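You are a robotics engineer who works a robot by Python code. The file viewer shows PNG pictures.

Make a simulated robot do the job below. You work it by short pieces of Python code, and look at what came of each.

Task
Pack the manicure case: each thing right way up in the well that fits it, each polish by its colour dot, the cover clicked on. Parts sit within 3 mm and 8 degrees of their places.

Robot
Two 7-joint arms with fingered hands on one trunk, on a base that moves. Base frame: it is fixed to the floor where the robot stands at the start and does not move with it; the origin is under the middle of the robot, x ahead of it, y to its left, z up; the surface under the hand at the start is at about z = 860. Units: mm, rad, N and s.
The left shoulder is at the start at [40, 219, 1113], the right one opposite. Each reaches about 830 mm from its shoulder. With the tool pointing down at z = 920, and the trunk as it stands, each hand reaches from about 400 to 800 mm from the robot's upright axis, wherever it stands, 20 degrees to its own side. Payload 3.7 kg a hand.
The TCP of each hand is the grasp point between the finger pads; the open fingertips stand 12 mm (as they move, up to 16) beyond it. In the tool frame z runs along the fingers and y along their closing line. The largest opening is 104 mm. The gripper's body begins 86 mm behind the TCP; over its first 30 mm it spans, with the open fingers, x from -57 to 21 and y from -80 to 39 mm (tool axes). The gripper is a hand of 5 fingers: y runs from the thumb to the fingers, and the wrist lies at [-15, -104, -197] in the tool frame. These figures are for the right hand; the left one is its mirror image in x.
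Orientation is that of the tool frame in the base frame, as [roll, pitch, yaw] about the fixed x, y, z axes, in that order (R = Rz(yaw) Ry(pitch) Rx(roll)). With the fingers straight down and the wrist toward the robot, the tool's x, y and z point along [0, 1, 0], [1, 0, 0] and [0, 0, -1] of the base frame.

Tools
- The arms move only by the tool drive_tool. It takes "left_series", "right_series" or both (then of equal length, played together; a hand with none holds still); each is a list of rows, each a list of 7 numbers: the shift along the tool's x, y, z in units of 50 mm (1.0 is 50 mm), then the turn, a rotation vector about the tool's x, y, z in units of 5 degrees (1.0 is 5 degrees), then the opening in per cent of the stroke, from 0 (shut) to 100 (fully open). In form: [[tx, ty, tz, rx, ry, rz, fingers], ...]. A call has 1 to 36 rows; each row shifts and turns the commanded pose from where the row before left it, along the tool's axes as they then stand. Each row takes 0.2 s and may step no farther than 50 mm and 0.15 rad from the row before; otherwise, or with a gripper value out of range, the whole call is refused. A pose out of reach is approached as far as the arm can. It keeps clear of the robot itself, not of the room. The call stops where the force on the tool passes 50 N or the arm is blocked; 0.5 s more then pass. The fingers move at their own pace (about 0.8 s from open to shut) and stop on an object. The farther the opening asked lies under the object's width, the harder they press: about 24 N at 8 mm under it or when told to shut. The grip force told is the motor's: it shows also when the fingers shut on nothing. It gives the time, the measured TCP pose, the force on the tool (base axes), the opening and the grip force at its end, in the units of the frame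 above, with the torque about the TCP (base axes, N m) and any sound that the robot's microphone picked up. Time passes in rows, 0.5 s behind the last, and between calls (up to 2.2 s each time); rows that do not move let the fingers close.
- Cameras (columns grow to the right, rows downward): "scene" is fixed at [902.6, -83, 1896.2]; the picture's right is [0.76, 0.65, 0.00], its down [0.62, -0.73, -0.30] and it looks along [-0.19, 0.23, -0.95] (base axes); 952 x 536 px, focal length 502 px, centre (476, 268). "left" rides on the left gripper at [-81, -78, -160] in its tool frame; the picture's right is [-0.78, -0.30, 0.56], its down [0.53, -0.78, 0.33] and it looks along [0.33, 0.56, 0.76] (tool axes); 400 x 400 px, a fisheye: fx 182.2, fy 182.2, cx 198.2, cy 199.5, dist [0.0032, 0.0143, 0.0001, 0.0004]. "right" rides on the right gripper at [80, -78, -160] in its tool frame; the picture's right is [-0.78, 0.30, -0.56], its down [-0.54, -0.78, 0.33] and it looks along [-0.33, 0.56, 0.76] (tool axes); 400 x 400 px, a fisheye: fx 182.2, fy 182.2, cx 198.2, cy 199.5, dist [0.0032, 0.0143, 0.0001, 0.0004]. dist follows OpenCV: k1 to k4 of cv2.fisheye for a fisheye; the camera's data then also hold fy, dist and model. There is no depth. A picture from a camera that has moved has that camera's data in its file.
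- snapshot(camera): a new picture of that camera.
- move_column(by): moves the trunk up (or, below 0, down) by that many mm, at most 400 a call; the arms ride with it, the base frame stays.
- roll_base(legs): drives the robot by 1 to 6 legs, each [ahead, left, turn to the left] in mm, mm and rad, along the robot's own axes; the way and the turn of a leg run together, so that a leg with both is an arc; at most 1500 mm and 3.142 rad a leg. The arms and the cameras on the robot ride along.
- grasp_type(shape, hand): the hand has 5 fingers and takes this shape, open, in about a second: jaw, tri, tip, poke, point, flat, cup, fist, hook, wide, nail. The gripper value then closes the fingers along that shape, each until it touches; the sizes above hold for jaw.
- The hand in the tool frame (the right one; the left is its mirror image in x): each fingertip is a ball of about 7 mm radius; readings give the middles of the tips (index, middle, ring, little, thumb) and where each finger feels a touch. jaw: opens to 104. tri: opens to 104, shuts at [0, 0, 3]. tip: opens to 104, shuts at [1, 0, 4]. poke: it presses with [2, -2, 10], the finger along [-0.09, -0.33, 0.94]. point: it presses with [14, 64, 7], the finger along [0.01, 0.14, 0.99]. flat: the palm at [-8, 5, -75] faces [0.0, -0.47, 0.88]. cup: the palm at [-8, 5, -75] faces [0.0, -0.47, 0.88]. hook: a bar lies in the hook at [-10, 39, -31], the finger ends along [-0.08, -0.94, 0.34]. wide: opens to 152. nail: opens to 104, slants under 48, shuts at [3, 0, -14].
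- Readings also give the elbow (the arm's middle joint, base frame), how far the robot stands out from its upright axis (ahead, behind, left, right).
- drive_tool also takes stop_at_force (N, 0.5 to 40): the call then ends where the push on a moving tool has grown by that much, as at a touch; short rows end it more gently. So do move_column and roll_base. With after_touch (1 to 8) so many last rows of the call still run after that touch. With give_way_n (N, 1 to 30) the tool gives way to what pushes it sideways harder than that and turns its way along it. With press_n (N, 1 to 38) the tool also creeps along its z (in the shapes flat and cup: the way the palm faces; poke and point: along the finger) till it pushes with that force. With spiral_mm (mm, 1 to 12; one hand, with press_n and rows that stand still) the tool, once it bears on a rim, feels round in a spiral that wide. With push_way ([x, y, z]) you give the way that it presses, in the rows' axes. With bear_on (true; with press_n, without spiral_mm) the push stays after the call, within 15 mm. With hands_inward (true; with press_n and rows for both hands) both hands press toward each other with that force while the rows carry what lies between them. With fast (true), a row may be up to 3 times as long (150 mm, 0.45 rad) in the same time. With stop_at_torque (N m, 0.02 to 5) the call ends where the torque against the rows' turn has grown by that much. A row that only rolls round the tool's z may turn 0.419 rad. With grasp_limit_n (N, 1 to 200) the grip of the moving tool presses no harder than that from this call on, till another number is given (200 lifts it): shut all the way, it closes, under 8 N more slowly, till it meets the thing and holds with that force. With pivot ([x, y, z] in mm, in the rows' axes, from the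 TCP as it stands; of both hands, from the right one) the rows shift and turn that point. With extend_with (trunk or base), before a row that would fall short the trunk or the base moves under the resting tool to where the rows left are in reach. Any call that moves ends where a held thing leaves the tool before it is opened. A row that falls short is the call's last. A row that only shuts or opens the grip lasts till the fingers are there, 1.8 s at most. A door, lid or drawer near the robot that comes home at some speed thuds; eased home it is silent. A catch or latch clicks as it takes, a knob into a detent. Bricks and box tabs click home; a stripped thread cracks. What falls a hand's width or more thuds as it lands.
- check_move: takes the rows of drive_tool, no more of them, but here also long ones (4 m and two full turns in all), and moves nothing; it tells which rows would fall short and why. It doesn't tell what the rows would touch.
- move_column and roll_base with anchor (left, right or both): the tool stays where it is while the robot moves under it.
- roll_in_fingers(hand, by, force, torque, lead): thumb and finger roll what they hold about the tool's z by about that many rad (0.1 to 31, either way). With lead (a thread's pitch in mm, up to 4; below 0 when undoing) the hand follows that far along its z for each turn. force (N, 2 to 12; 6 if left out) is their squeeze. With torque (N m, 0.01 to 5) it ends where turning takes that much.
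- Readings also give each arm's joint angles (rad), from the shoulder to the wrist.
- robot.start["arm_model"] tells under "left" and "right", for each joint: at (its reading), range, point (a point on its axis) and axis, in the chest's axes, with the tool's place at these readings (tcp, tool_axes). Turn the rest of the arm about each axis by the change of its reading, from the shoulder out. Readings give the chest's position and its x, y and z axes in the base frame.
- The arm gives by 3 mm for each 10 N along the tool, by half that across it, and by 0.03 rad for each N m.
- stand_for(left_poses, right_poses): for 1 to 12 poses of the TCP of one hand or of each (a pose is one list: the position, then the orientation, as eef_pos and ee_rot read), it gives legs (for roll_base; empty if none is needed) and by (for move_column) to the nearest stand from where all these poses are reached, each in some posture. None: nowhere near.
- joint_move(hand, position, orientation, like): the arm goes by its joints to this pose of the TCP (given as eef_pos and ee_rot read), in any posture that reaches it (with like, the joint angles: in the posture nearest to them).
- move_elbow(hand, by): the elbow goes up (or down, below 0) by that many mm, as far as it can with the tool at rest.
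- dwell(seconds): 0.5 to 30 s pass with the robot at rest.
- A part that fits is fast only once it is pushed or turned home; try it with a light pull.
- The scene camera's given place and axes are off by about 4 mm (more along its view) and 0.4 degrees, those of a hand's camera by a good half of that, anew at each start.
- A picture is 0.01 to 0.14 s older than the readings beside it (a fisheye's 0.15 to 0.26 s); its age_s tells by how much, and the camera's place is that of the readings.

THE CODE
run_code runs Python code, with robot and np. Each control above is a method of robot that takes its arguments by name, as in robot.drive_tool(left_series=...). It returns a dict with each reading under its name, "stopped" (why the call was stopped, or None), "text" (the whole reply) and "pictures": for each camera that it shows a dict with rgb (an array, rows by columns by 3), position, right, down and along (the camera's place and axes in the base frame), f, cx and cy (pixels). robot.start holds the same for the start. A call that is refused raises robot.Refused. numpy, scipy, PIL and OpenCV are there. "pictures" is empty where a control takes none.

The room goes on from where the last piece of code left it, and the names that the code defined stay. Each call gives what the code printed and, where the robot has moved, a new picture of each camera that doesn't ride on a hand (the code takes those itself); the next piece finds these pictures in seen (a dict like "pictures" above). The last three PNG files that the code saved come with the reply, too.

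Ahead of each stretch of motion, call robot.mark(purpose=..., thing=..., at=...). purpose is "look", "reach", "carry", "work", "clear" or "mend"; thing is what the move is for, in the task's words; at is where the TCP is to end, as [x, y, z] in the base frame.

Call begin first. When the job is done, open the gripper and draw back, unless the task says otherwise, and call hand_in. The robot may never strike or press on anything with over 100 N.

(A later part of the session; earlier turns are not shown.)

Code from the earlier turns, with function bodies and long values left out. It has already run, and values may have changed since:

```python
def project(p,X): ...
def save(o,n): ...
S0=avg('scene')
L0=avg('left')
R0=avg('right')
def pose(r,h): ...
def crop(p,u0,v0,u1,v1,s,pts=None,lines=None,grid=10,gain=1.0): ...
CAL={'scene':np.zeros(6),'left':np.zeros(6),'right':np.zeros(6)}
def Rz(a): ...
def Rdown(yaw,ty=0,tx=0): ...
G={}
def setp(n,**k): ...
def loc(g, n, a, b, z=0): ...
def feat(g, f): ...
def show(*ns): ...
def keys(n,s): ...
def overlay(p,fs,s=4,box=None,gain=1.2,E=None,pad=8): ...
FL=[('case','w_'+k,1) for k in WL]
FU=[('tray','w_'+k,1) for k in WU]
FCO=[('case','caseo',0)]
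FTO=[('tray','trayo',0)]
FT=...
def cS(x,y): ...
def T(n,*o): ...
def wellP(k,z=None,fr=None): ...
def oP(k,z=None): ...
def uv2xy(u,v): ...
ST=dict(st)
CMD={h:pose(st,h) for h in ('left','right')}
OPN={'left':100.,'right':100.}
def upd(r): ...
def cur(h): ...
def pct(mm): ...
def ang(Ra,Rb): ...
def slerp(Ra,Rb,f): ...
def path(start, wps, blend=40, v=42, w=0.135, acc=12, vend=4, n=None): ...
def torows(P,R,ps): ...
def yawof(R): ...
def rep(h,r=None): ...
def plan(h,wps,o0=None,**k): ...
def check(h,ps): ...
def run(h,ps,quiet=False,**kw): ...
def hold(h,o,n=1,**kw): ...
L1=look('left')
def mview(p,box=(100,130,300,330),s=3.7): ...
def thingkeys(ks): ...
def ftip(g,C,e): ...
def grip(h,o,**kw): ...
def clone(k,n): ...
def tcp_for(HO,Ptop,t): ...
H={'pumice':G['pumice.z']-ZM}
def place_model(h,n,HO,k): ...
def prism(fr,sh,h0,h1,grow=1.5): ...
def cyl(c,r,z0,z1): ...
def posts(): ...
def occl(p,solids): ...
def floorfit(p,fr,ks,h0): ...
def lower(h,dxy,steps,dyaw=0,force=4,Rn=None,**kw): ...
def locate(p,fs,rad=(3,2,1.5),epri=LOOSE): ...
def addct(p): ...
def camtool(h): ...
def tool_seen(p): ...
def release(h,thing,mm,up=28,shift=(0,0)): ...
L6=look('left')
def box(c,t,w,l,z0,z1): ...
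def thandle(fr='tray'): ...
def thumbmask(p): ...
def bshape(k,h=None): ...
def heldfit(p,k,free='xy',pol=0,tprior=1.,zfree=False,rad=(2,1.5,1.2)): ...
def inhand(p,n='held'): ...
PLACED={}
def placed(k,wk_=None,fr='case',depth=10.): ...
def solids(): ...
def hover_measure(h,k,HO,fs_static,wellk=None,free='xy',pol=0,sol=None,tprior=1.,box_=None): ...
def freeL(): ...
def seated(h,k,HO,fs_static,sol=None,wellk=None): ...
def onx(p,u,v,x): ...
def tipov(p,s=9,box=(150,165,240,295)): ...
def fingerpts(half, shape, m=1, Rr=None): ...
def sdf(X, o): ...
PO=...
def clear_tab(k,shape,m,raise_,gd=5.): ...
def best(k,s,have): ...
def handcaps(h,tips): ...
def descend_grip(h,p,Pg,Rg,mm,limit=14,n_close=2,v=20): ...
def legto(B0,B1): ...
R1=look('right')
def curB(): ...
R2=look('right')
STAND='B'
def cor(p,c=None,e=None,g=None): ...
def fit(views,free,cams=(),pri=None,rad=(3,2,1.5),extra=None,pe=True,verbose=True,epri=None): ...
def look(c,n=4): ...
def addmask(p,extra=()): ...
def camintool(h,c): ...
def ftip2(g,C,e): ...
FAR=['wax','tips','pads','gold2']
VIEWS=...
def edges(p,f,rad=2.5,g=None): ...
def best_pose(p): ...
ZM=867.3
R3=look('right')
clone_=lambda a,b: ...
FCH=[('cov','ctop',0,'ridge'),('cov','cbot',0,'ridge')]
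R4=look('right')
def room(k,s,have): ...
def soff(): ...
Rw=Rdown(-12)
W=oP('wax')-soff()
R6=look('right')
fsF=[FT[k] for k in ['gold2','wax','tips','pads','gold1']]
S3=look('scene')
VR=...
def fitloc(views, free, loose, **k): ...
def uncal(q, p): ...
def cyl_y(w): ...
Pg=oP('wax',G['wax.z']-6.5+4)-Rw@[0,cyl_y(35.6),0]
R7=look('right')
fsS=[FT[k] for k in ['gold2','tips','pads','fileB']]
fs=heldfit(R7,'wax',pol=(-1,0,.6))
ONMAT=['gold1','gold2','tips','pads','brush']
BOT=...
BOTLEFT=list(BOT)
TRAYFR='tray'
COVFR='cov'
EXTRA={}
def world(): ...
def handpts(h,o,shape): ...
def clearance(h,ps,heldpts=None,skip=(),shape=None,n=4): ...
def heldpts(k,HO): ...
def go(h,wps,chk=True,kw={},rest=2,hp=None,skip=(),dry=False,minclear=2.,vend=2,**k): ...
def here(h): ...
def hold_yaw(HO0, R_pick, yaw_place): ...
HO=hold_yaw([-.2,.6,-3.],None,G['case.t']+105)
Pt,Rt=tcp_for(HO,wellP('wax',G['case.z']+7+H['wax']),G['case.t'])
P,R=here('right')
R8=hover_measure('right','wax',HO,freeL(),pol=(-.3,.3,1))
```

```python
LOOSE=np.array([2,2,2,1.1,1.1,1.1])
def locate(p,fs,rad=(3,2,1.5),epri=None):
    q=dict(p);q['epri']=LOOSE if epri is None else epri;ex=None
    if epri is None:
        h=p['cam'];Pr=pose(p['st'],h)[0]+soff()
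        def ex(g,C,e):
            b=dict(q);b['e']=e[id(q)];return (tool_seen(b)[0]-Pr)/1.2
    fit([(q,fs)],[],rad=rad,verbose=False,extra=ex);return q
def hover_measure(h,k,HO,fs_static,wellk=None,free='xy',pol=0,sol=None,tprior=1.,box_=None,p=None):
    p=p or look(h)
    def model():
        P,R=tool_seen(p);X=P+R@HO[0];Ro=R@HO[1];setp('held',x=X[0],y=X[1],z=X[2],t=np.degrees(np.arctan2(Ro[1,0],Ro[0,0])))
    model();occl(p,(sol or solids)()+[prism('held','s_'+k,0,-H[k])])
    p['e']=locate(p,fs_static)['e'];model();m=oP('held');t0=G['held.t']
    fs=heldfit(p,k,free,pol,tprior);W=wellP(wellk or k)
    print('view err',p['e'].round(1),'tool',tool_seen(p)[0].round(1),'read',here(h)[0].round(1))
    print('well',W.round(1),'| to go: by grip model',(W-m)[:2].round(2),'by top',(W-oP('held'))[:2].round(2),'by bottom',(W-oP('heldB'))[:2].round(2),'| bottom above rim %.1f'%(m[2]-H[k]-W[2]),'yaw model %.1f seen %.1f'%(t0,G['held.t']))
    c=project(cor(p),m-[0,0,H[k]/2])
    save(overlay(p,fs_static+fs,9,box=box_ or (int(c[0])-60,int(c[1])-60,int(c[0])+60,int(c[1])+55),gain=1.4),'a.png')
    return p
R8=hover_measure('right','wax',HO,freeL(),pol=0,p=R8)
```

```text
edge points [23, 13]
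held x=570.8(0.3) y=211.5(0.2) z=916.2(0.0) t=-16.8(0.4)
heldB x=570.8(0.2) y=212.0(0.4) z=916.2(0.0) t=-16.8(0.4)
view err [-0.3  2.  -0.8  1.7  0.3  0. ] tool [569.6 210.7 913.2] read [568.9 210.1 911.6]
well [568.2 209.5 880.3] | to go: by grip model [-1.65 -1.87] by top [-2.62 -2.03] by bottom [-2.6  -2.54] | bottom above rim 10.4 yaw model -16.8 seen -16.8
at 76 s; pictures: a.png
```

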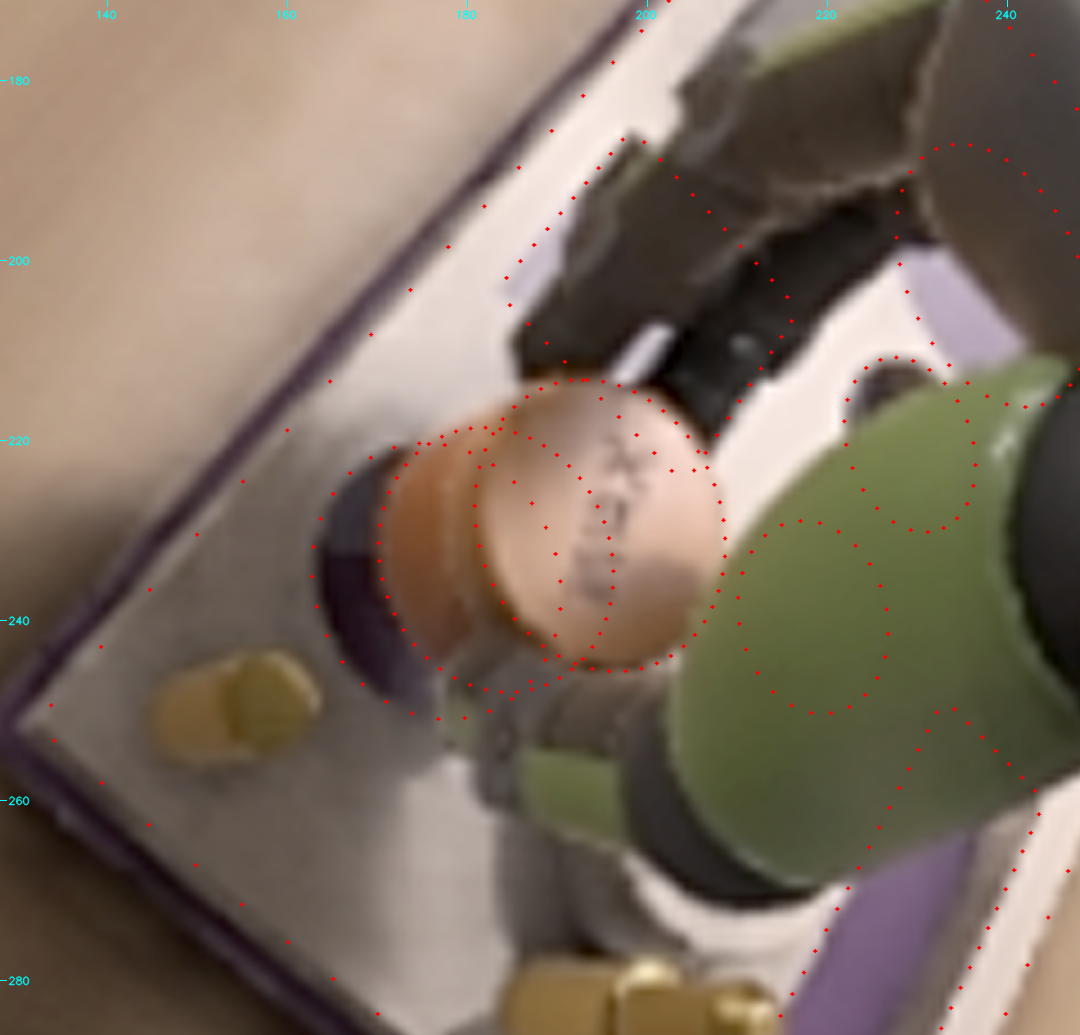

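```python
r=lower('right',(-2.2,-2.1),[1.5,2,2.5,3,3,3,2.5,2])
R9=seated('right','wax',HO,[f for f in freeL() if f[1]!='w_wax'])
```

```text
right t=77.8 P [568.1 207.8 892.5] yaw 88.3 err [-0.5 -0.3  0.1] [0. 0. 0.] F [-0.6, 0.2, 0.1] open 30.5 grip 14.1 | stopped: None
    right_touch: [[6.1, 18.3, 4.4], [-8.0, 17.6, 3.6], -, -, [-1.4, -16.6, 2.9]]
    right joints allow a turn about the tool's z of: [2.618, -3.142]
bottom below rim 9.6 off [ 0.1 -1.3]
at 78 s; pictures: scene, a.png
```

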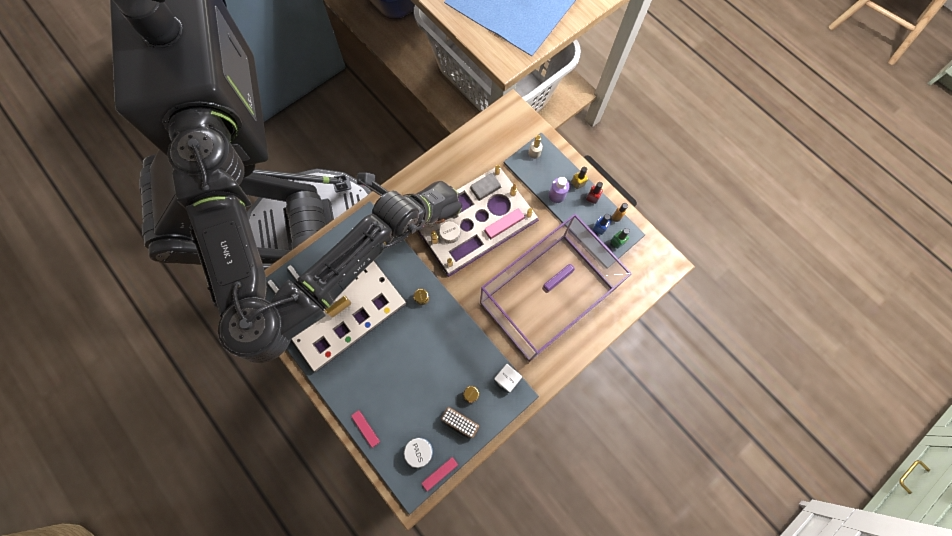

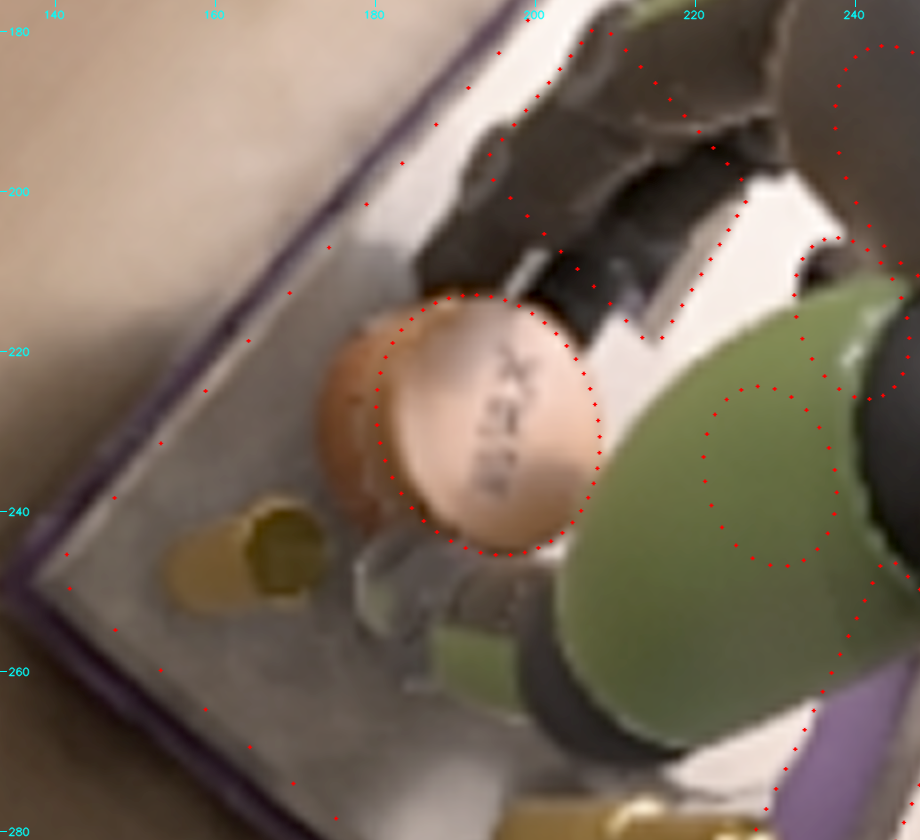

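```python
release('right','wax tin',43,up=32);placed('wax')
Rk=Rdown(G['tips.t'])
robot.mark(purpose='reach',thing='nail tips box',at=oP('tips',G['tips.z']-2).tolist())
P,R=here('right')
go('right',[(np.r_[P[:2],965],R),((720,10,965),Rdown(30),pct(54)),(oP('tips',960)+[0,-6,0],Rk),(oP('tips',926),Rk)],blend=[30,100,25])
R10=look('right');fsS=[FT[k] for k in ['gold2','pads','fileB','fileA']];R10['e']=locate(R10,fsS+[FT['tips']])['e'];print(R10['e'].round(1),tool_seen(R10)[0])
save(overlay(R10,fsS+FCH+[FT['tips'],FT['brush']],3.2,box=(0,0,400,400)),'a.png')
```

```text
right t=79.7 P [567.9 207.2 925. ] yaw 88.3 err [-0.2 -0.6  0.5] [0. 0. 0.] F [-0.6, -0.5, 0.0] open 43.2 grip 0.1 | stopped: None
    right joints allow a turn about the tool's z of: [2.618, -3.142]
rows 19 clearance [('post0', (18.3, 0)), ('waxP', (21.9, 0)), ('tips', (25.2, 16)), ('post7', (27.7, 0)), ('post4', (33.5, 0)), ('creamP', (33.6, 0))]
right t=84.1 P [907.2  38.3 925.7] yaw 0.1 err [ 0.2  2.5 -0.6] [0.   0.26 0.23] F [0.1, 0.7, -0.4] open 52.8 grip 0.0 | stopped: None
    left_mean force: [-0.18, -0.12, -0.27]
    right_mean force: [-0.23, 0.03, 0.07]
    right joints allow a turn about the tool's z of: [1.222, -1.222]
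[ 1.1 -0.9  5.  -0.8 -0.8  0.7] [905.83253559  37.78019749 924.57840599]
at 84 s; pictures: scene, a.png
```

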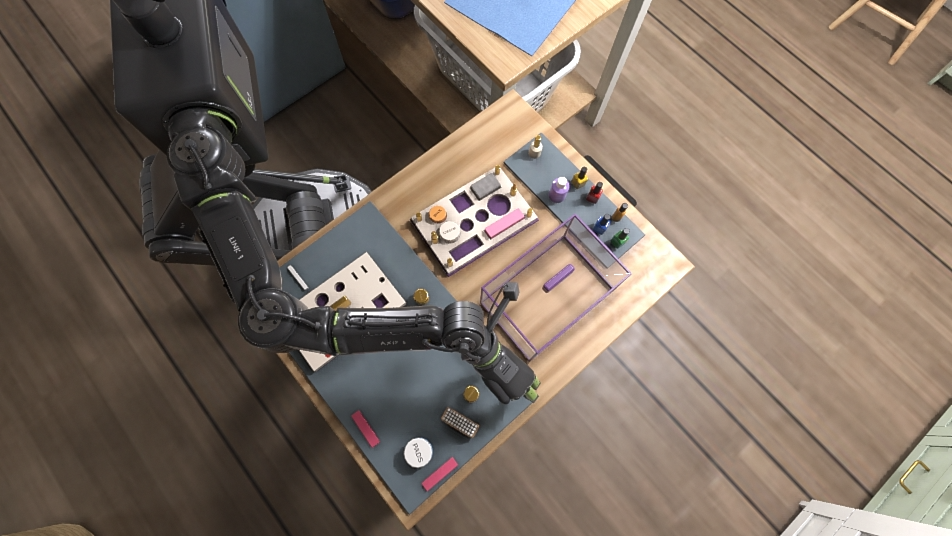

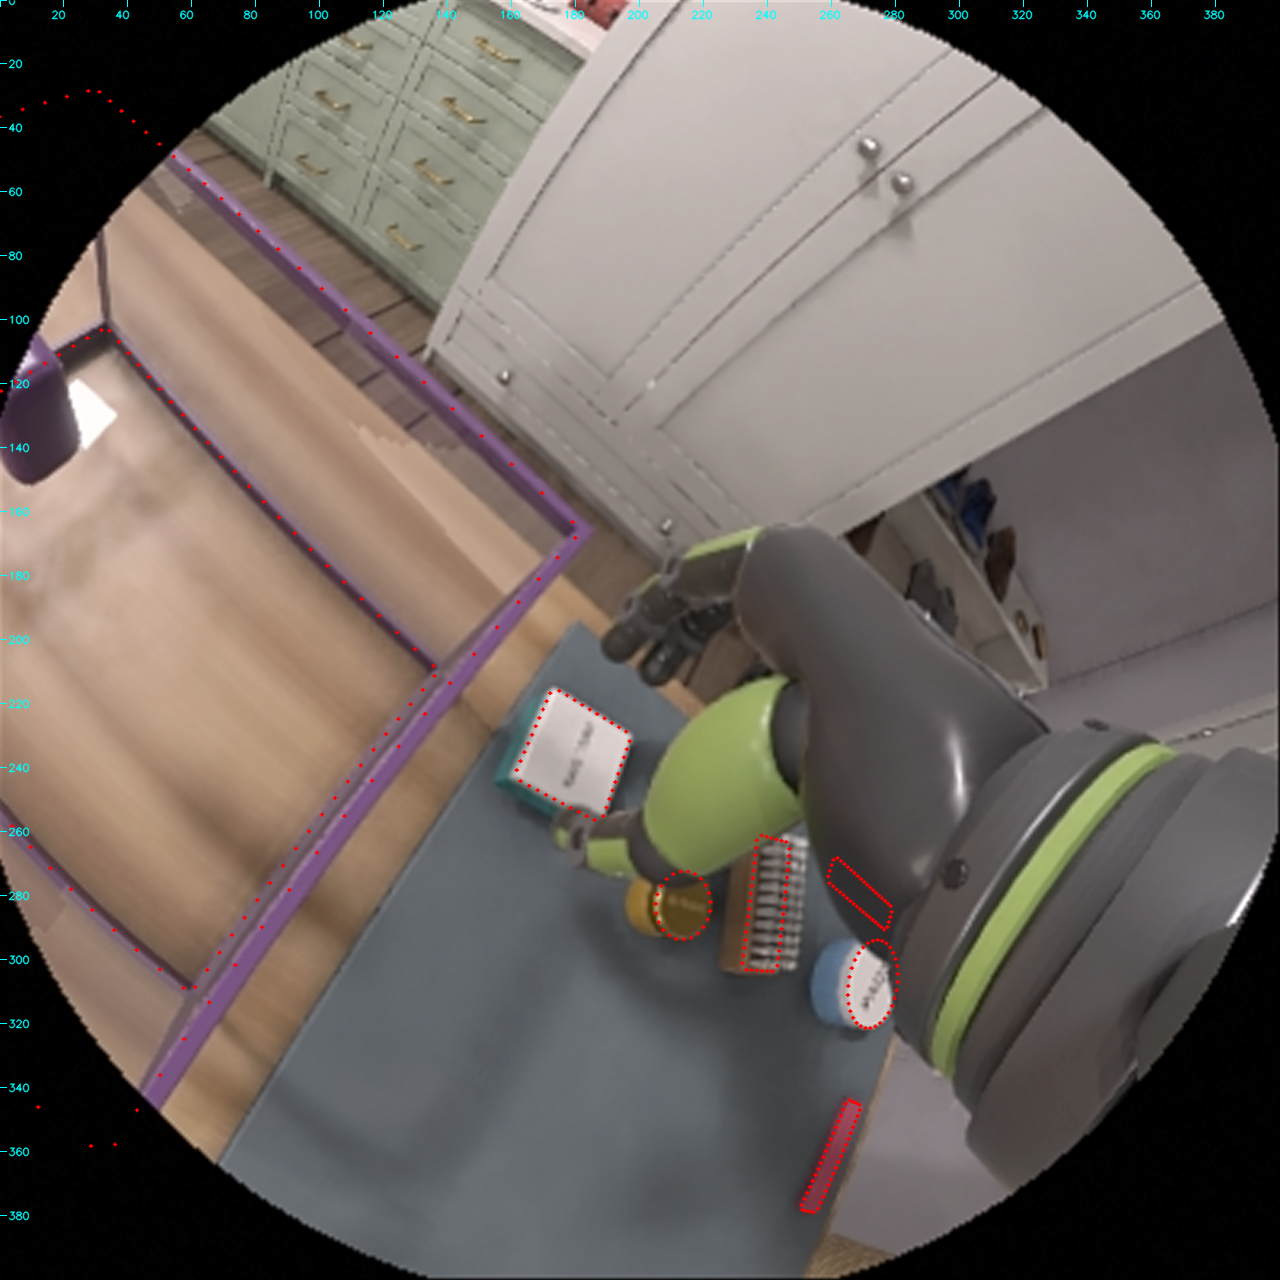

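```python
Pg=oP('tips',G['tips.z']-6.5+4)+Rk@[0,.4,0]
descend_grip('right',R10,Pg,Rk,39.4-12,limit=14)
R11=look('right');R11['e']=locate(R11,fsS)['e'];print(R11['e'].round(1),tool_seen(R11)[0],Pg)
clone('tips','held');fs=heldfit(R11,'tips','xyt',pol=0,tprior=2);show('tips')
print(inhand(R11)[0],inhand(R11,'heldB')[0],G['held.t']-yawof(tool_seen(R11)[1]))
save(overlay(R11,fs,10,gain=1.4),'a.png')
```

```text
right t=87.3 P [907.5  35.3 891.2] yaw 0.1 err [ 0.4 -1.   0. ] [ 0.33 -0.01 -0.08] F [1.1, 0.6, -0.1] open 35.6 grip 14.2 | stopped: None
    left_mean force: [-0.07, 0.04, -0.2]
    right_mean force: [-0.06, -0.03, 0.04]
    right_touch: [[9.2, 20.5, 3.8], [-9.2, 20.7, 3.4], -, -, [-0.2, -20.5, 2.7]]
    right joints allow a turn about the tool's z of: [1.222, -1.047]
   tips [[8.3, 24.6, 3.7], [-8.5, 25.2, 3.9], [-25.0, -4.4, -65.2], [-35.3, -6.2, -69.8], [0.3, -25.7, 3.0]]
[ 1.  -0.2  2.2  1.   1.   0.2] [906.45450904  34.96020792 890.55465638] [905.53194766  35.7185949  890.56388498]
  edge points [27, 10]
held x=906.4(0.2) y=36.0(0.3) z=893.1(0.0) t=-1.0(0.6)
heldB x=906.8(0.6) y=34.2(0.2) z=893.1(0.0) t=-1.0(0.6)
tips x=905.1(0.2) y=35.7(0.2) z=893.1(0.4) t=-0.2(0.4)
[ 1.01496032 -0.07459566 -2.50536987] [-0.730017    0.30825854 -2.512079  ] -0.937404529282769
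at 87 s; pictures: scene, a.png
```

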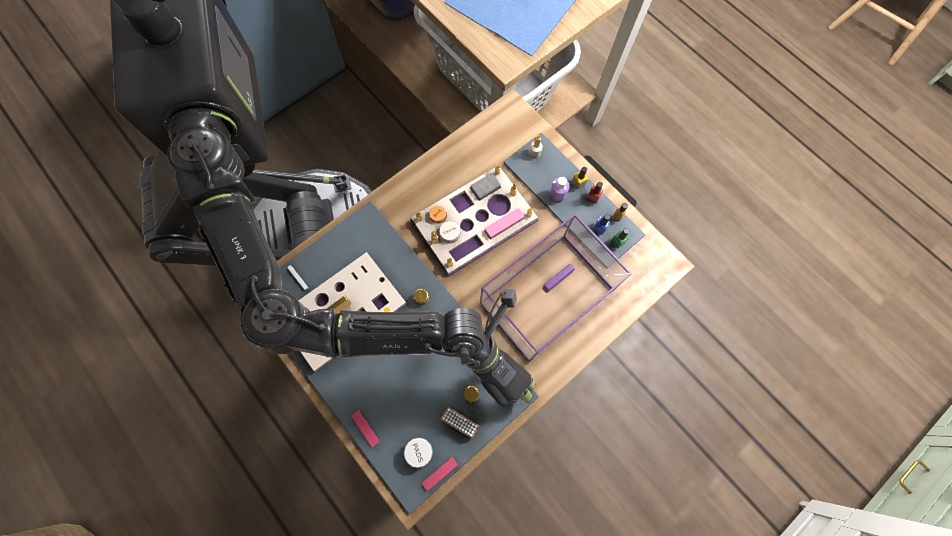

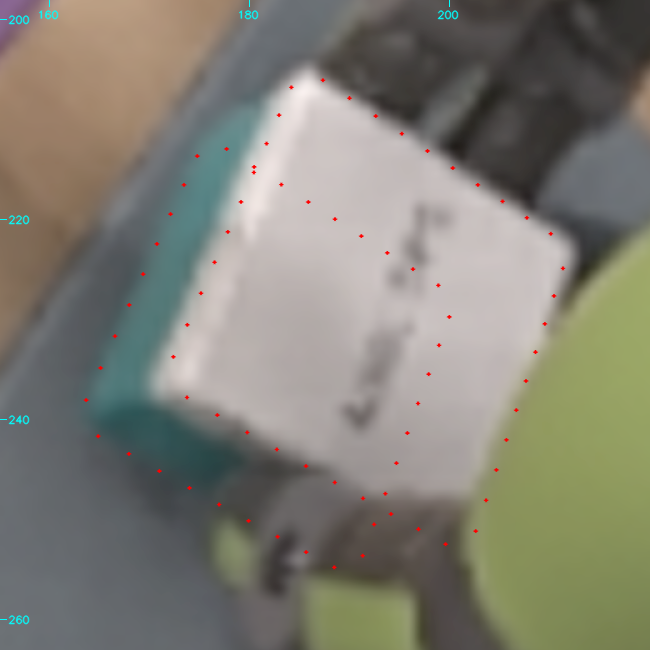

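```python
HO=(np.array([.3,-.2,-2.5]),Rdown(0).T@Rz(np.radians(-.6)))
Pt,Rt=tcp_for(HO,wellP('tips',G['case.z']+7+H['tips']),G['case.t'])
robot.mark(purpose='carry',thing='nail tips box',at=(Pt-[0,0,17]).tolist())
P,R=here('right')
go('right',[(np.r_[P[:2],958],R),((690,30,968),Rdown(-5)),(np.r_[Pt[:2],970],Rt),(Pt,Rt)],blend=[45,90,35],hp=heldpts('tips',HO))
print(ST['right_joint angles'],ST['right_elbow'])
R12=hover_measure('right','tips',HO,freeL(),free='xyt',pol=0)
```

```text
rows 19 clearance [('tips', (-6.6, 0)), ('held-tips', (-0.3, 0)), ('held-case', (7.0, 16)), ('held-pumiceP', (14.9, 18)), ('table', (15.0, 0)), ('case', (19.3, 18))]
Traceback (most recent call last):
  File "code59", line 6, in <module>
    go('right',[(np.r_[P[:2],958],R),((690,30,968),Rdown(-5)),(np.r_[Pt[:2],970],Rt),(Pt,Rt)],blend=[45,90,35],hp=heldpts('tips',HO))
    ~~^^^^^^^^^^^^^^^^^^^^^^^^^^^^^^^^^^^^^^^^^^^^^^^^^^^^^^^^^^^^^^^^^^^^^^^^^^^^^^^^^^^^^^^^^^^^^^^^^^^^^^^^^^^^^^^^^^^^^^^^^^^^^^^
  File "code54", line 43, in go
    if c[0][1][0]<minclear: raise RuntimeError('clearance')
                            ^^^^^^^^^^^^^^^^^^^^^^^^^^^^^^^
RuntimeError: clearance
at 87 s; pictures: scene
```

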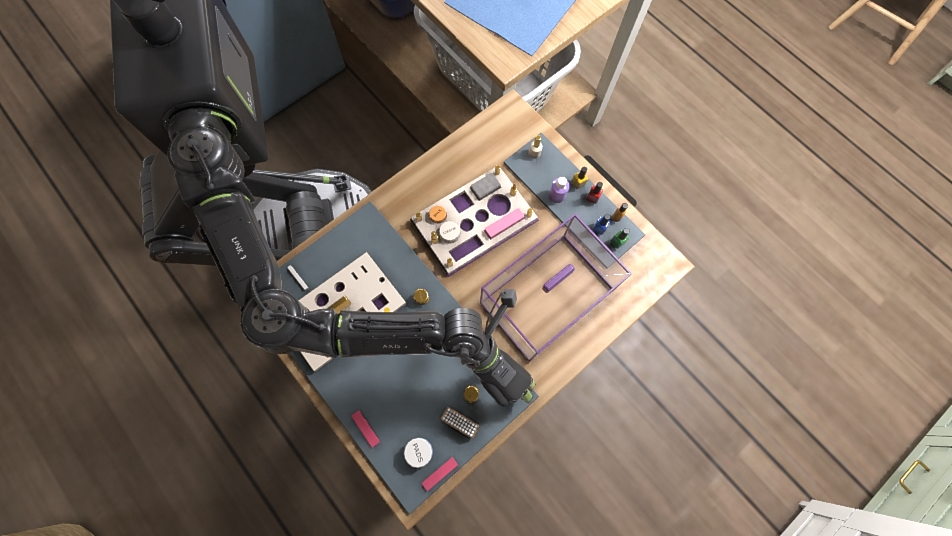

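```python
ONMAT.remove('tips')
go('right',[(np.r_[P[:2],958],R),((690,30,968),Rdown(-5)),(np.r_[Pt[:2],970],Rt),(Pt,Rt)],blend=[45,90,35],hp=heldpts('tips',HO))
print(ST['right_joint angles'],ST['right_elbow'])
R12=hover_measure('right','tips',HO,freeL(),free='xyt',pol=0)
```

```text
rows 19 clearance [('held-case', (7.0, 16)), ('held-pumiceP', (14.9, 18)), ('table', (15.0, 0)), ('case', (19.3, 18)), ('held-post7', (19.7, 11)), ('pumiceP', (22.0, 16))]
right t=91.8 P [589.1 267.  907.8] yaw -15.9 err [ 0.8 -0.2 -3.1] [-0.25 -0.03 -0.07] F [-0.1, 0.1, -0.4] open 34.9 grip 13.5 | stopped: None
    left_mean force: [-0.06, 0.15, 0.12]
    right_mean force: [0.09, -0.12, -0.29]
    right_touch: [[9.0, 20.0, 4.3], [-9.7, 19.5, 3.5], -, -, [0.4, -20.0, 2.9]]
    right joints allow a turn about the tool's z of: [1.047, -4.712]
[1.806, 0.827, -1.906, 1.92, 1.18, -1.796, 2.272] [586.2, 10.7, 1162.3]
  edge points [28, 13]
held x=586.7(0.2) y=267.5(0.2) z=912.3(0.0) t=-16.7(0.6)
heldB x=587.1(0.3) y=265.7(0.2) z=912.3(0.0) t=-16.7(0.6)
view err [ 0.2 -0.6  1.  -0.3 -0.3 -1.4] tool [586.6 266.3 909.8] read [587.2 266.9 907.5]
well [586.3 267.4 880.3] | to go: by grip model [-0.18  0.71] by top [-0.33 -0.1 ] by bottom [-0.81  1.74] | bottom above rim 6.2 yaw model -16.6 seen -16.7
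at 92 s; pictures: scene, a.png
```

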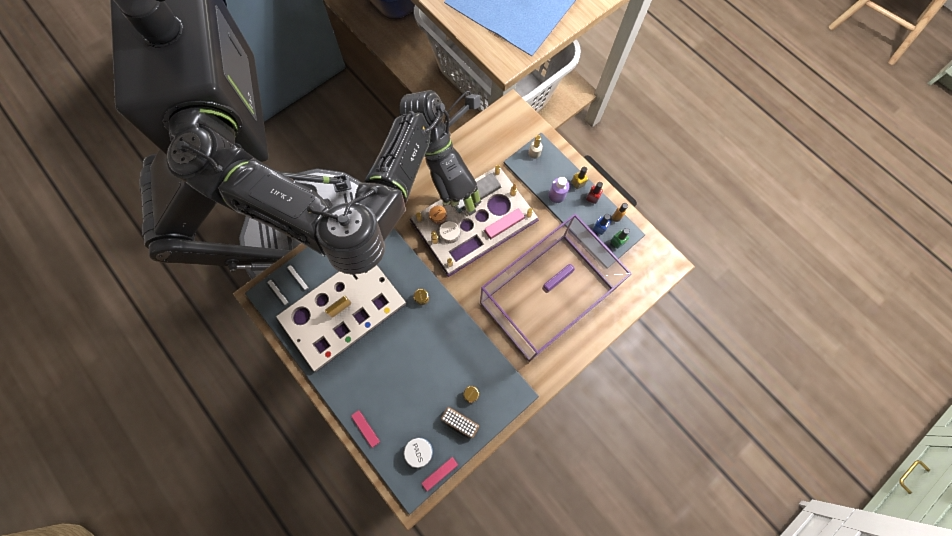

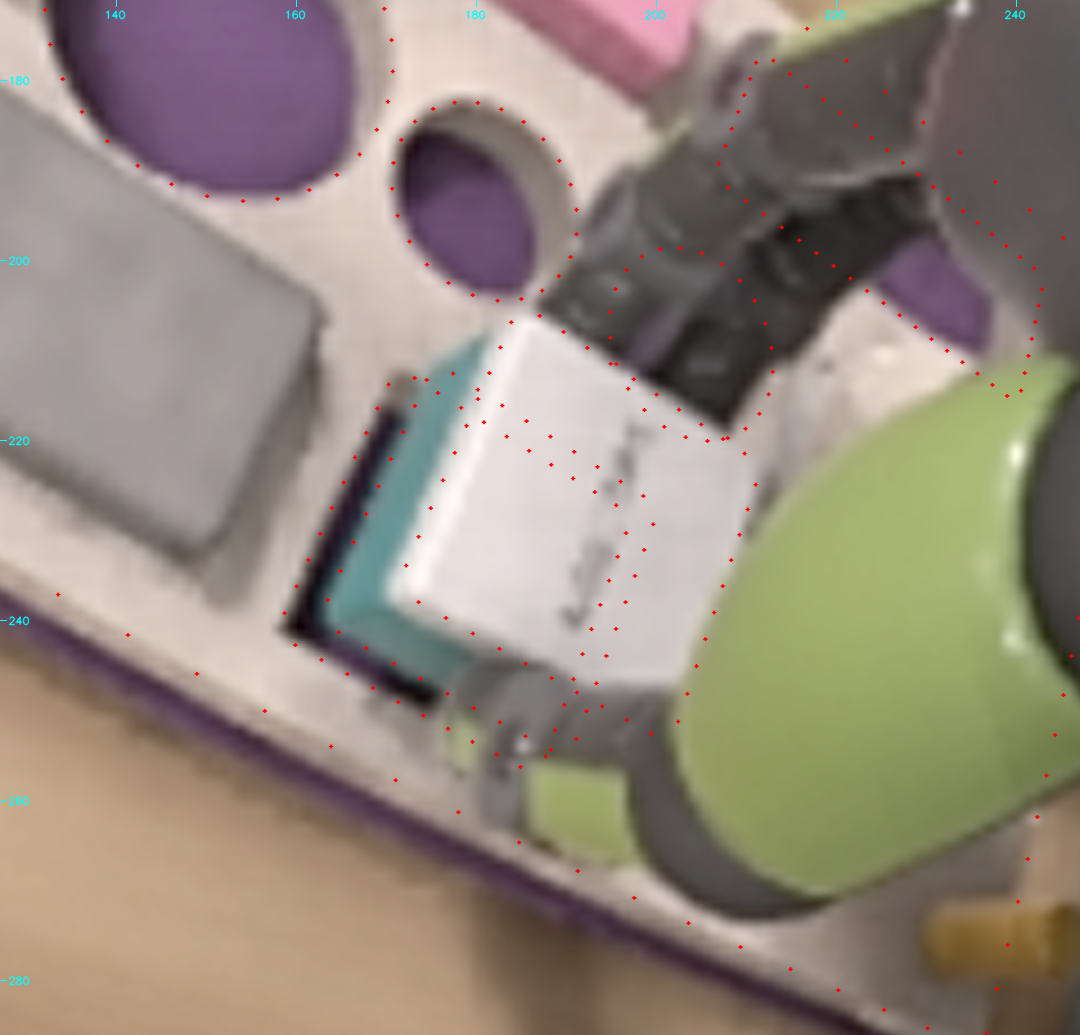

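```python
r=lower('right',(-.3,.7),[2,2.5,3,3,3,2],dyaw=.2)
R13=seated('right','tips',HO,[f for f in freeL() if f[1]!='w_tips'])
```

```text
right t=93.4 P [586.7 267.4 892.3] yaw -15.4 err [-2.1 -0.3  0. ] [0.   0.   0.26] F [-0.2, 0.8, 0.1] open 34.8 grip 13.7 | stopped: None
    right_touch: [[8.9, 20.2, 3.9], [-8.8, 19.9, 4.3], -, -, [-0.4, -19.2, 3.5]]
    right joints allow a turn about the tool's z of: [1.047, -4.712]
bottom below rim 9.3 off [-0.1  0. ]
at 93 s; pictures: scene, a.png
```

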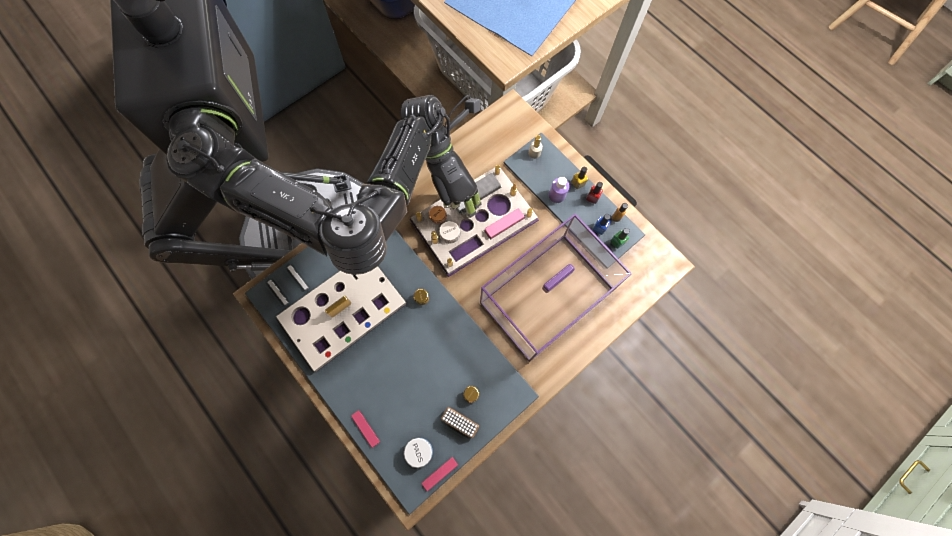

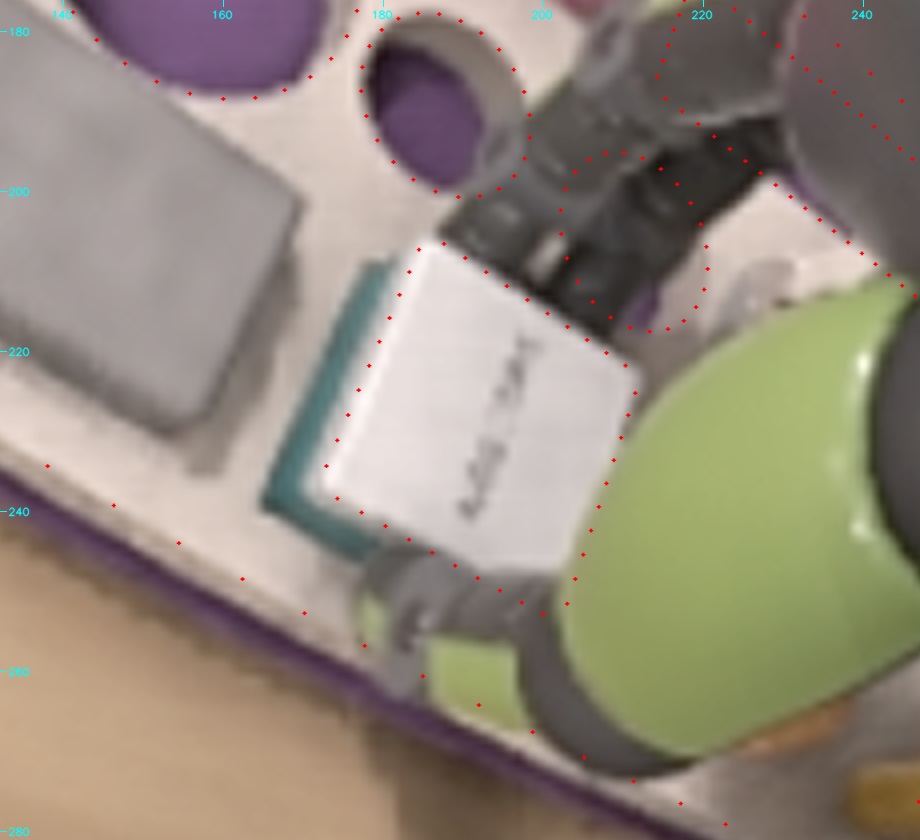

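```python
release('right','nail tips box',47,up=32);placed('tips')
Rk=Rdown(15)
robot.mark(purpose='reach',thing='glitter pot',at=oP('gold1',G['gold1.z']-2).tolist())
P,R=here('right')
go('right',[(np.r_[P[:2],960],R),(oP('gold1',960),Rk,pct(43)),(oP('gold1',922),Rk)],blend=[28,35])
R14=look('right');occl(R14,solids()+[thandle()]);fsS=FU+FTO+freeL()
clone('gold1','held');R14['e']=locate(R14,fsS)['e'];print(R14['e'].round(1),tool_seen(R14)[0])
fitloc([(R14,[FT['gold1']]),(R2,[FT['gold1']]),(S3,[FT['gold1']]),(L6,[FT['gold1']]),(R0,[FT['gold1']])],keys('gold1','xyz')+['s_gold1.w'],[],rad=(2,1.5));show('gold1','s_gold1')
save(overlay(R14,fsS+[FT['gold1']],3.2,box=(0,0,400,400)),'a.png')
```

```text
right t=95.2 P [587.7 267.5 924.9] yaw -15.4 err [1.  0.1 0.6] [ 0.03  0.12 -0.  ] F [0.6, -0.3, 0.1] open 46.6 grip 0.0 | stopped: None
    right joints allow a turn about the tool's z of: [1.047, -4.712]
rows 12 clearance [('tipsP', (21.9, 0)), ('gold1', (22.2, 9)), ('post7', (23.8, 4)), ('tray', (31.9, 9)), ('pumiceP', (34.2, 0)), ('case', (35.9, 0))]
right t=98.3 P [664.1  47.5 923.4] yaw 14.6 err [-0.8 -0.9  1.1] [-0.07 -0.17 -0.38] F [-1.6, -0.2, 0.4] open 42.5 grip 0.1 | stopped: None
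    left_mean force: [-0.06, -0.21, 0.11]
    right_mean force: [-0.27, 0.03, -0.09]
    right joints allow a turn about the tool's z of: [1.92, -3.84]
[-0.2  2.7 -1.   2.   0.3  0.4] [663.48644141  48.1104765  923.36893342]
fit [('scene', 41, 0.75), ('scene', 48, 0.47), ('scene', 48, 0.53), ('scene', 30, 0.29), ('scene', 48, 0.7)]
gold1 x=662.6(0.1) y=48.6(0.1) z=891.6(0.3) t=0.0(0.0)
s_gold1 w=28.7(0.2)
at 98 s; pictures: scene, a.png
```

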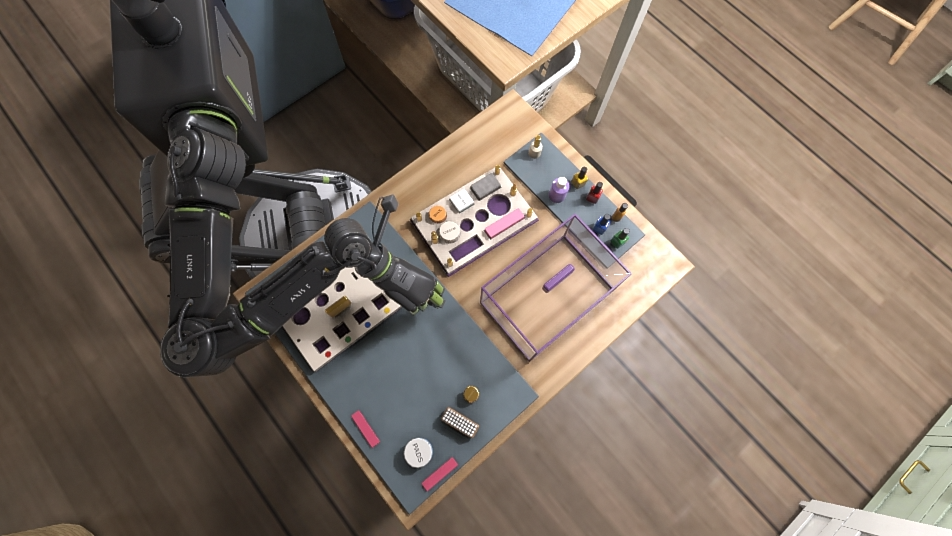

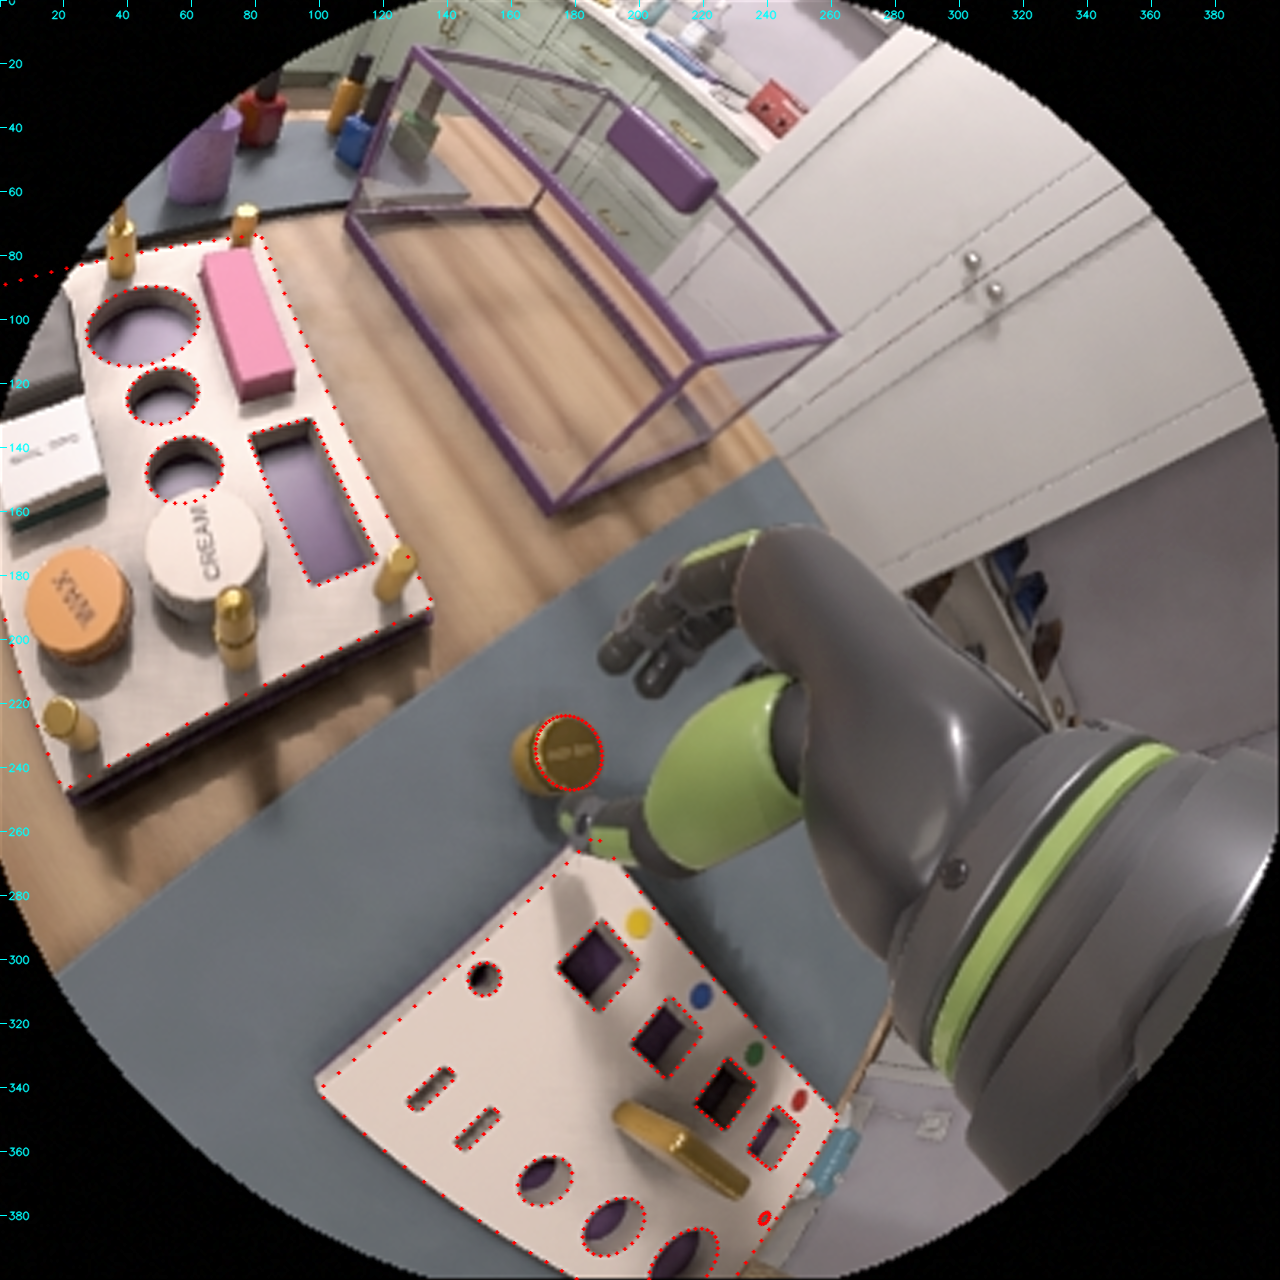

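```python
def wl_(names): return [f for f in FL if f[1][2:] in names]
V2=[(R4,wl_(['pads','gold1','gold2','brush'])+FCO),(R8,wl_(['pads','gold1','gold2','brush','tips'])+FCO),(R12,wl_(['pads','gold1','gold2','brush'])+FCO),(R13,wl_(['pads','gold1','gold2','brush'])+FCO),(R14,FU+FTO+wl_(['pads','gold1','gold2','brush'])+FCO+[FT['gold1']]),(R6,[FT[k] for k in FAR]),(R10,[FT[k] for k in ['gold2','pads','tips']]),(R3,FU+FTO)]
VIEWS=[v for v in VIEWS if v[0] is not R1 and v[0] is not L1]+V2
E=fit(VIEWS,keys('case','xyzt')+keys('tray','xyzt')+thingkeys(['gold1']+FAR)+keys('stB','xyzt'),cams=('scene','right','left'),extra=ftip2,pri={'stB.x':(0,2),'stB.y':(0,2),'stB.z':(0,.7),'stB.t':(0,3)},rad=(1.5,))
show('case','tray','stB','gold1',*FAR);print([p['e'].round(1).tolist() for p,_ in VIEWS if p['cam']=='right'])
H['gold1']=H['gold2']=24.
Pg=oP('gold1',G['gold1.z']-5.5+4)-Rk@[0,cyl_y(28.7),0]
descend_grip('right',R14,Pg,Rk,28.7-12,limit=12);ONMAT.remove('gold1')
R15=look('right');occl(R15,solids()+[thandle()]);R15['e']=locate(R15,fsS)['e'];print(R15['e'].round(1),tool_seen(R15)[0],Pg)
clone('gold1','held');fs=heldfit(R15,'gold1',pol=(-.2,0,1));show('gold1')
print(inhand(R15)[0],inhand(R15,'heldB')[0])
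save(overlay(R15,fs,12,gain=1.4),'a.png')
```

```text
fit [('scene', 1020, 0.28), ('right', 952, 0.24), ('left', 929, 0.26), ('left', 197, 0.29), ('left', 279, 0.23), ('left', 503, 0.26), ('left', 324, 0.32), ('left', 122, 0.3), ('left', 358, 0.24), ('left', 230, 0.32), ('right', 448, 0.28), ('right', 148, 0.23), ('right', 78, 0.26), ('right', 64, 0.42), ('right', 55, 0.37), ('right', 473, 0.27), ('right', 117, 0.31), ('right', 62, 0.36), ('right', 267, 0.19)]
scene [ 1.2 11.6  0.3  4.4 -0.5  0.3] [1.8 1.6 0.8 1.8 2.  0.5]
right [-6.4  3.5 -2.6  1.8  1.8 -2.4] [1.1 1.1 1.  0.3 0.4 0.5]
left [-0.8  1.   0.5  0.5 -1.4  2.2] [0.9 0.9 0.8 0.3 0.3 0.3]
case x=631.3(0.2) y=257.6(0.1) z=880.3(0.2) t=-16.4(0.1)
tray x=556.1(0.1) y=-77.9(0.1) z=885.7(0.2) t=-11.3(0.0)
stB x=-0.9(0.4) y=0.7(0.4) z=0.1(0.5) t=-0.7(1.1)
gold1 x=662.8(0.2) y=48.7(0.2) z=891.4(0.4) t=0.0(0.0)
wax x=924.2(0.3) y=-24.0(0.4) z=893.6(0.5) t=0.0(0.0)
tips x=905.2(0.2) y=35.7(0.3) z=893.3(0.5) t=-0.2(0.4)
pads x=862.2(0.3) y=-180.2(0.4) z=895.0(0.6) t=0.0(0.0)
gold2 x=869.0(0.3) y=-34.6(0.4) z=891.7(0.7) t=0.0(0.0)
[[-1.0, -0.1, -0.7, 0.2, -0.1, -0.4], [0.2, -0.4, -0.1, -0.4, 1.0, 0.2], [0.2, 1.3, -0.4, 0.9, -0.5, 0.0], [-0.1, 0.5, -0.4, 0.5, 0.2, -0.0], [-0.4, -0.7, 0.4, -0.4, 0.2, -1.0], [-0.0, 0.0, 0.6, 0.3, -0.3, -0.6], [-1.1, 2.0, -1.1, 1.5, 0.9, 0.7], [-0.0, -0.8, 0.1, -0.9, 0.0, -0.2], [0.5, -1.2, 1.1, -0.9, -0.2, 0.5], [0.0, 0.3, 0.1, -0.3, 0.2, -0.1]]
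right t=100.7 P [660.9  49.6 889.2] yaw 15.1 err [-1.1  2.8 -1. ] [-0.06  0.09  0.07] F [0.2, -0.1, -0.2] open 21.9 grip 12.1 | stopped: None
    left_mean force: [0.04, -0.19, 0.07]
    right_mean force: [0.21, 0.07, 0.16]
    right_touch: [[6.9, 14.2, 4.7], [-7.2, 14.6, 4.0], -, -, [0.2, -13.5, 3.0]]
    right joints allow a turn about the tool's z of: [1.745, -3.84]
   tips [[8.8, 19.3, 3.4], [-9.0, 19.8, 3.6], [-24.9, -7.1, -61.8], [-36.3, -8.0, -67.2], [0.0, -19.3, 3.7]]
[ 0.2  1.7 -0.   0.9  0.2  0.7] [660.80794708  49.30363761 890.05481268] [661.54609114  48.36236464 889.90107881]
  edge points [24, 14]
held x=663.1(0.3) y=47.3(0.3) z=891.4(0.0) t=0.0(0.6)
heldB x=662.2(0.3) y=48.5(0.3) z=891.4(0.0) t=0.0(0.6)
gold1 x=662.8(0.2) y=48.7(0.2) z=891.4(0.4) t=0.0(0.0)
[-2.5193085   1.70346226 -1.3404949 ] [-1.14802607  1.10568427 -1.34306528]
at 101 s; pictures: scene, a.png
```

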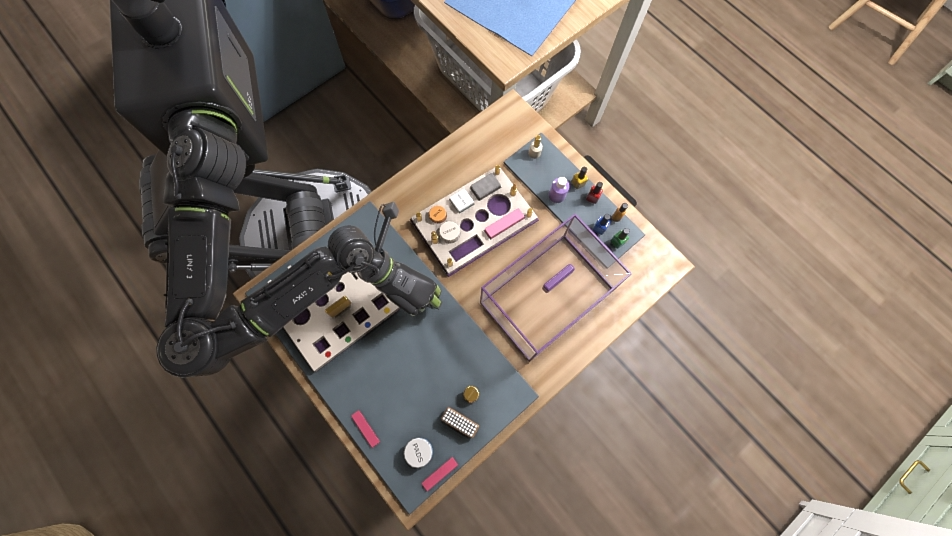

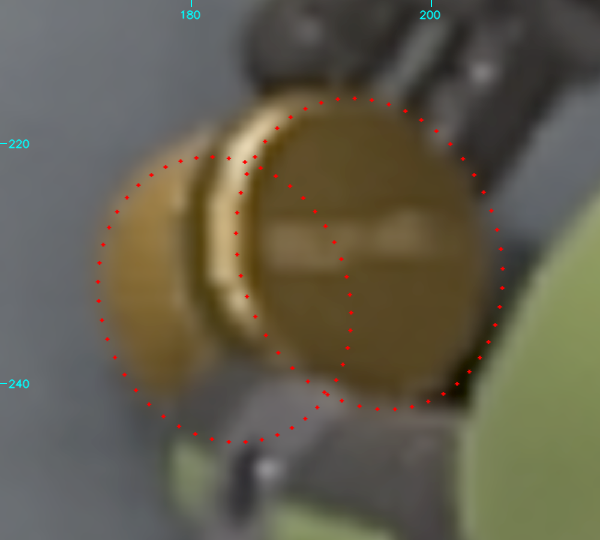

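```python
HO=hold_yaw([-.7,1.,-1.4],None,G['case.t']+78)
Pt,Rt=tcp_for(HO,wellP('gold1',G['case.z']+6+H['gold1']),G['case.t'])
robot.mark(purpose='carry',thing='glitter pot',at=(Pt-[0,0,16]).tolist())
P,R=here('right')
go('right',[(np.r_[P[:2],962],R),(np.r_[Pt[:2],962],Rt),(Pt,Rt)],blend=[45,30],hp=heldpts('gold1',HO))
R16=hover_measure('right','gold1',HO,freeL(),pol=(0,0,1))
```

```text
rows 14 clearance [('held-case', (6.0, 11)), ('table', (13.4, 0)), ('bufferP', (15.6, 13)), ('held-bufferP', (17.1, 10)), ('case', (17.6, 11)), ('held-tipsP', (17.7, 13))]
right t=104.4 P [641.6 267.7 908.3] yaw 61.6 err [ 0.2 -2.1 -0.5] [ 0.18 -0.1  -0.03] F [-0.6, 0.7, 0.2] open 22.4 grip 12.2 | stopped: None
    left_mean force: [0.23, -0.15, -0.1]
    right_mean force: [0.13, -0.03, -0.14]
    right_touch: [[6.7, 13.8, 3.7], [-7.1, 15.5, 3.8], -, -, [-0.2, -13.0, 2.2]]
    right joints allow a turn about the tool's z of: [2.793, -3.142]
  edge points [12, 3]
held x=642.3(0.5) y=268.8(0.4) z=910.7(0.0) t=-16.3(0.6)
heldB x=642.2(0.4) y=268.8(1.0) z=910.7(0.0) t=-16.3(0.6)
view err [-1.1  0.1  0.2  0.1  0.7  0.4] tool [641.5 268.3 909.3] read [640.7 268.4 908.4]
well [641.5 271.1 880.3] | to go: by grip model [-1.08  2.24] by top [-0.76  2.27] by bottom [-0.69  2.21] | bottom above rim 6.4 yaw model -16.3 seen -16.3
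at 104 s; pictures: scene, a.png
```

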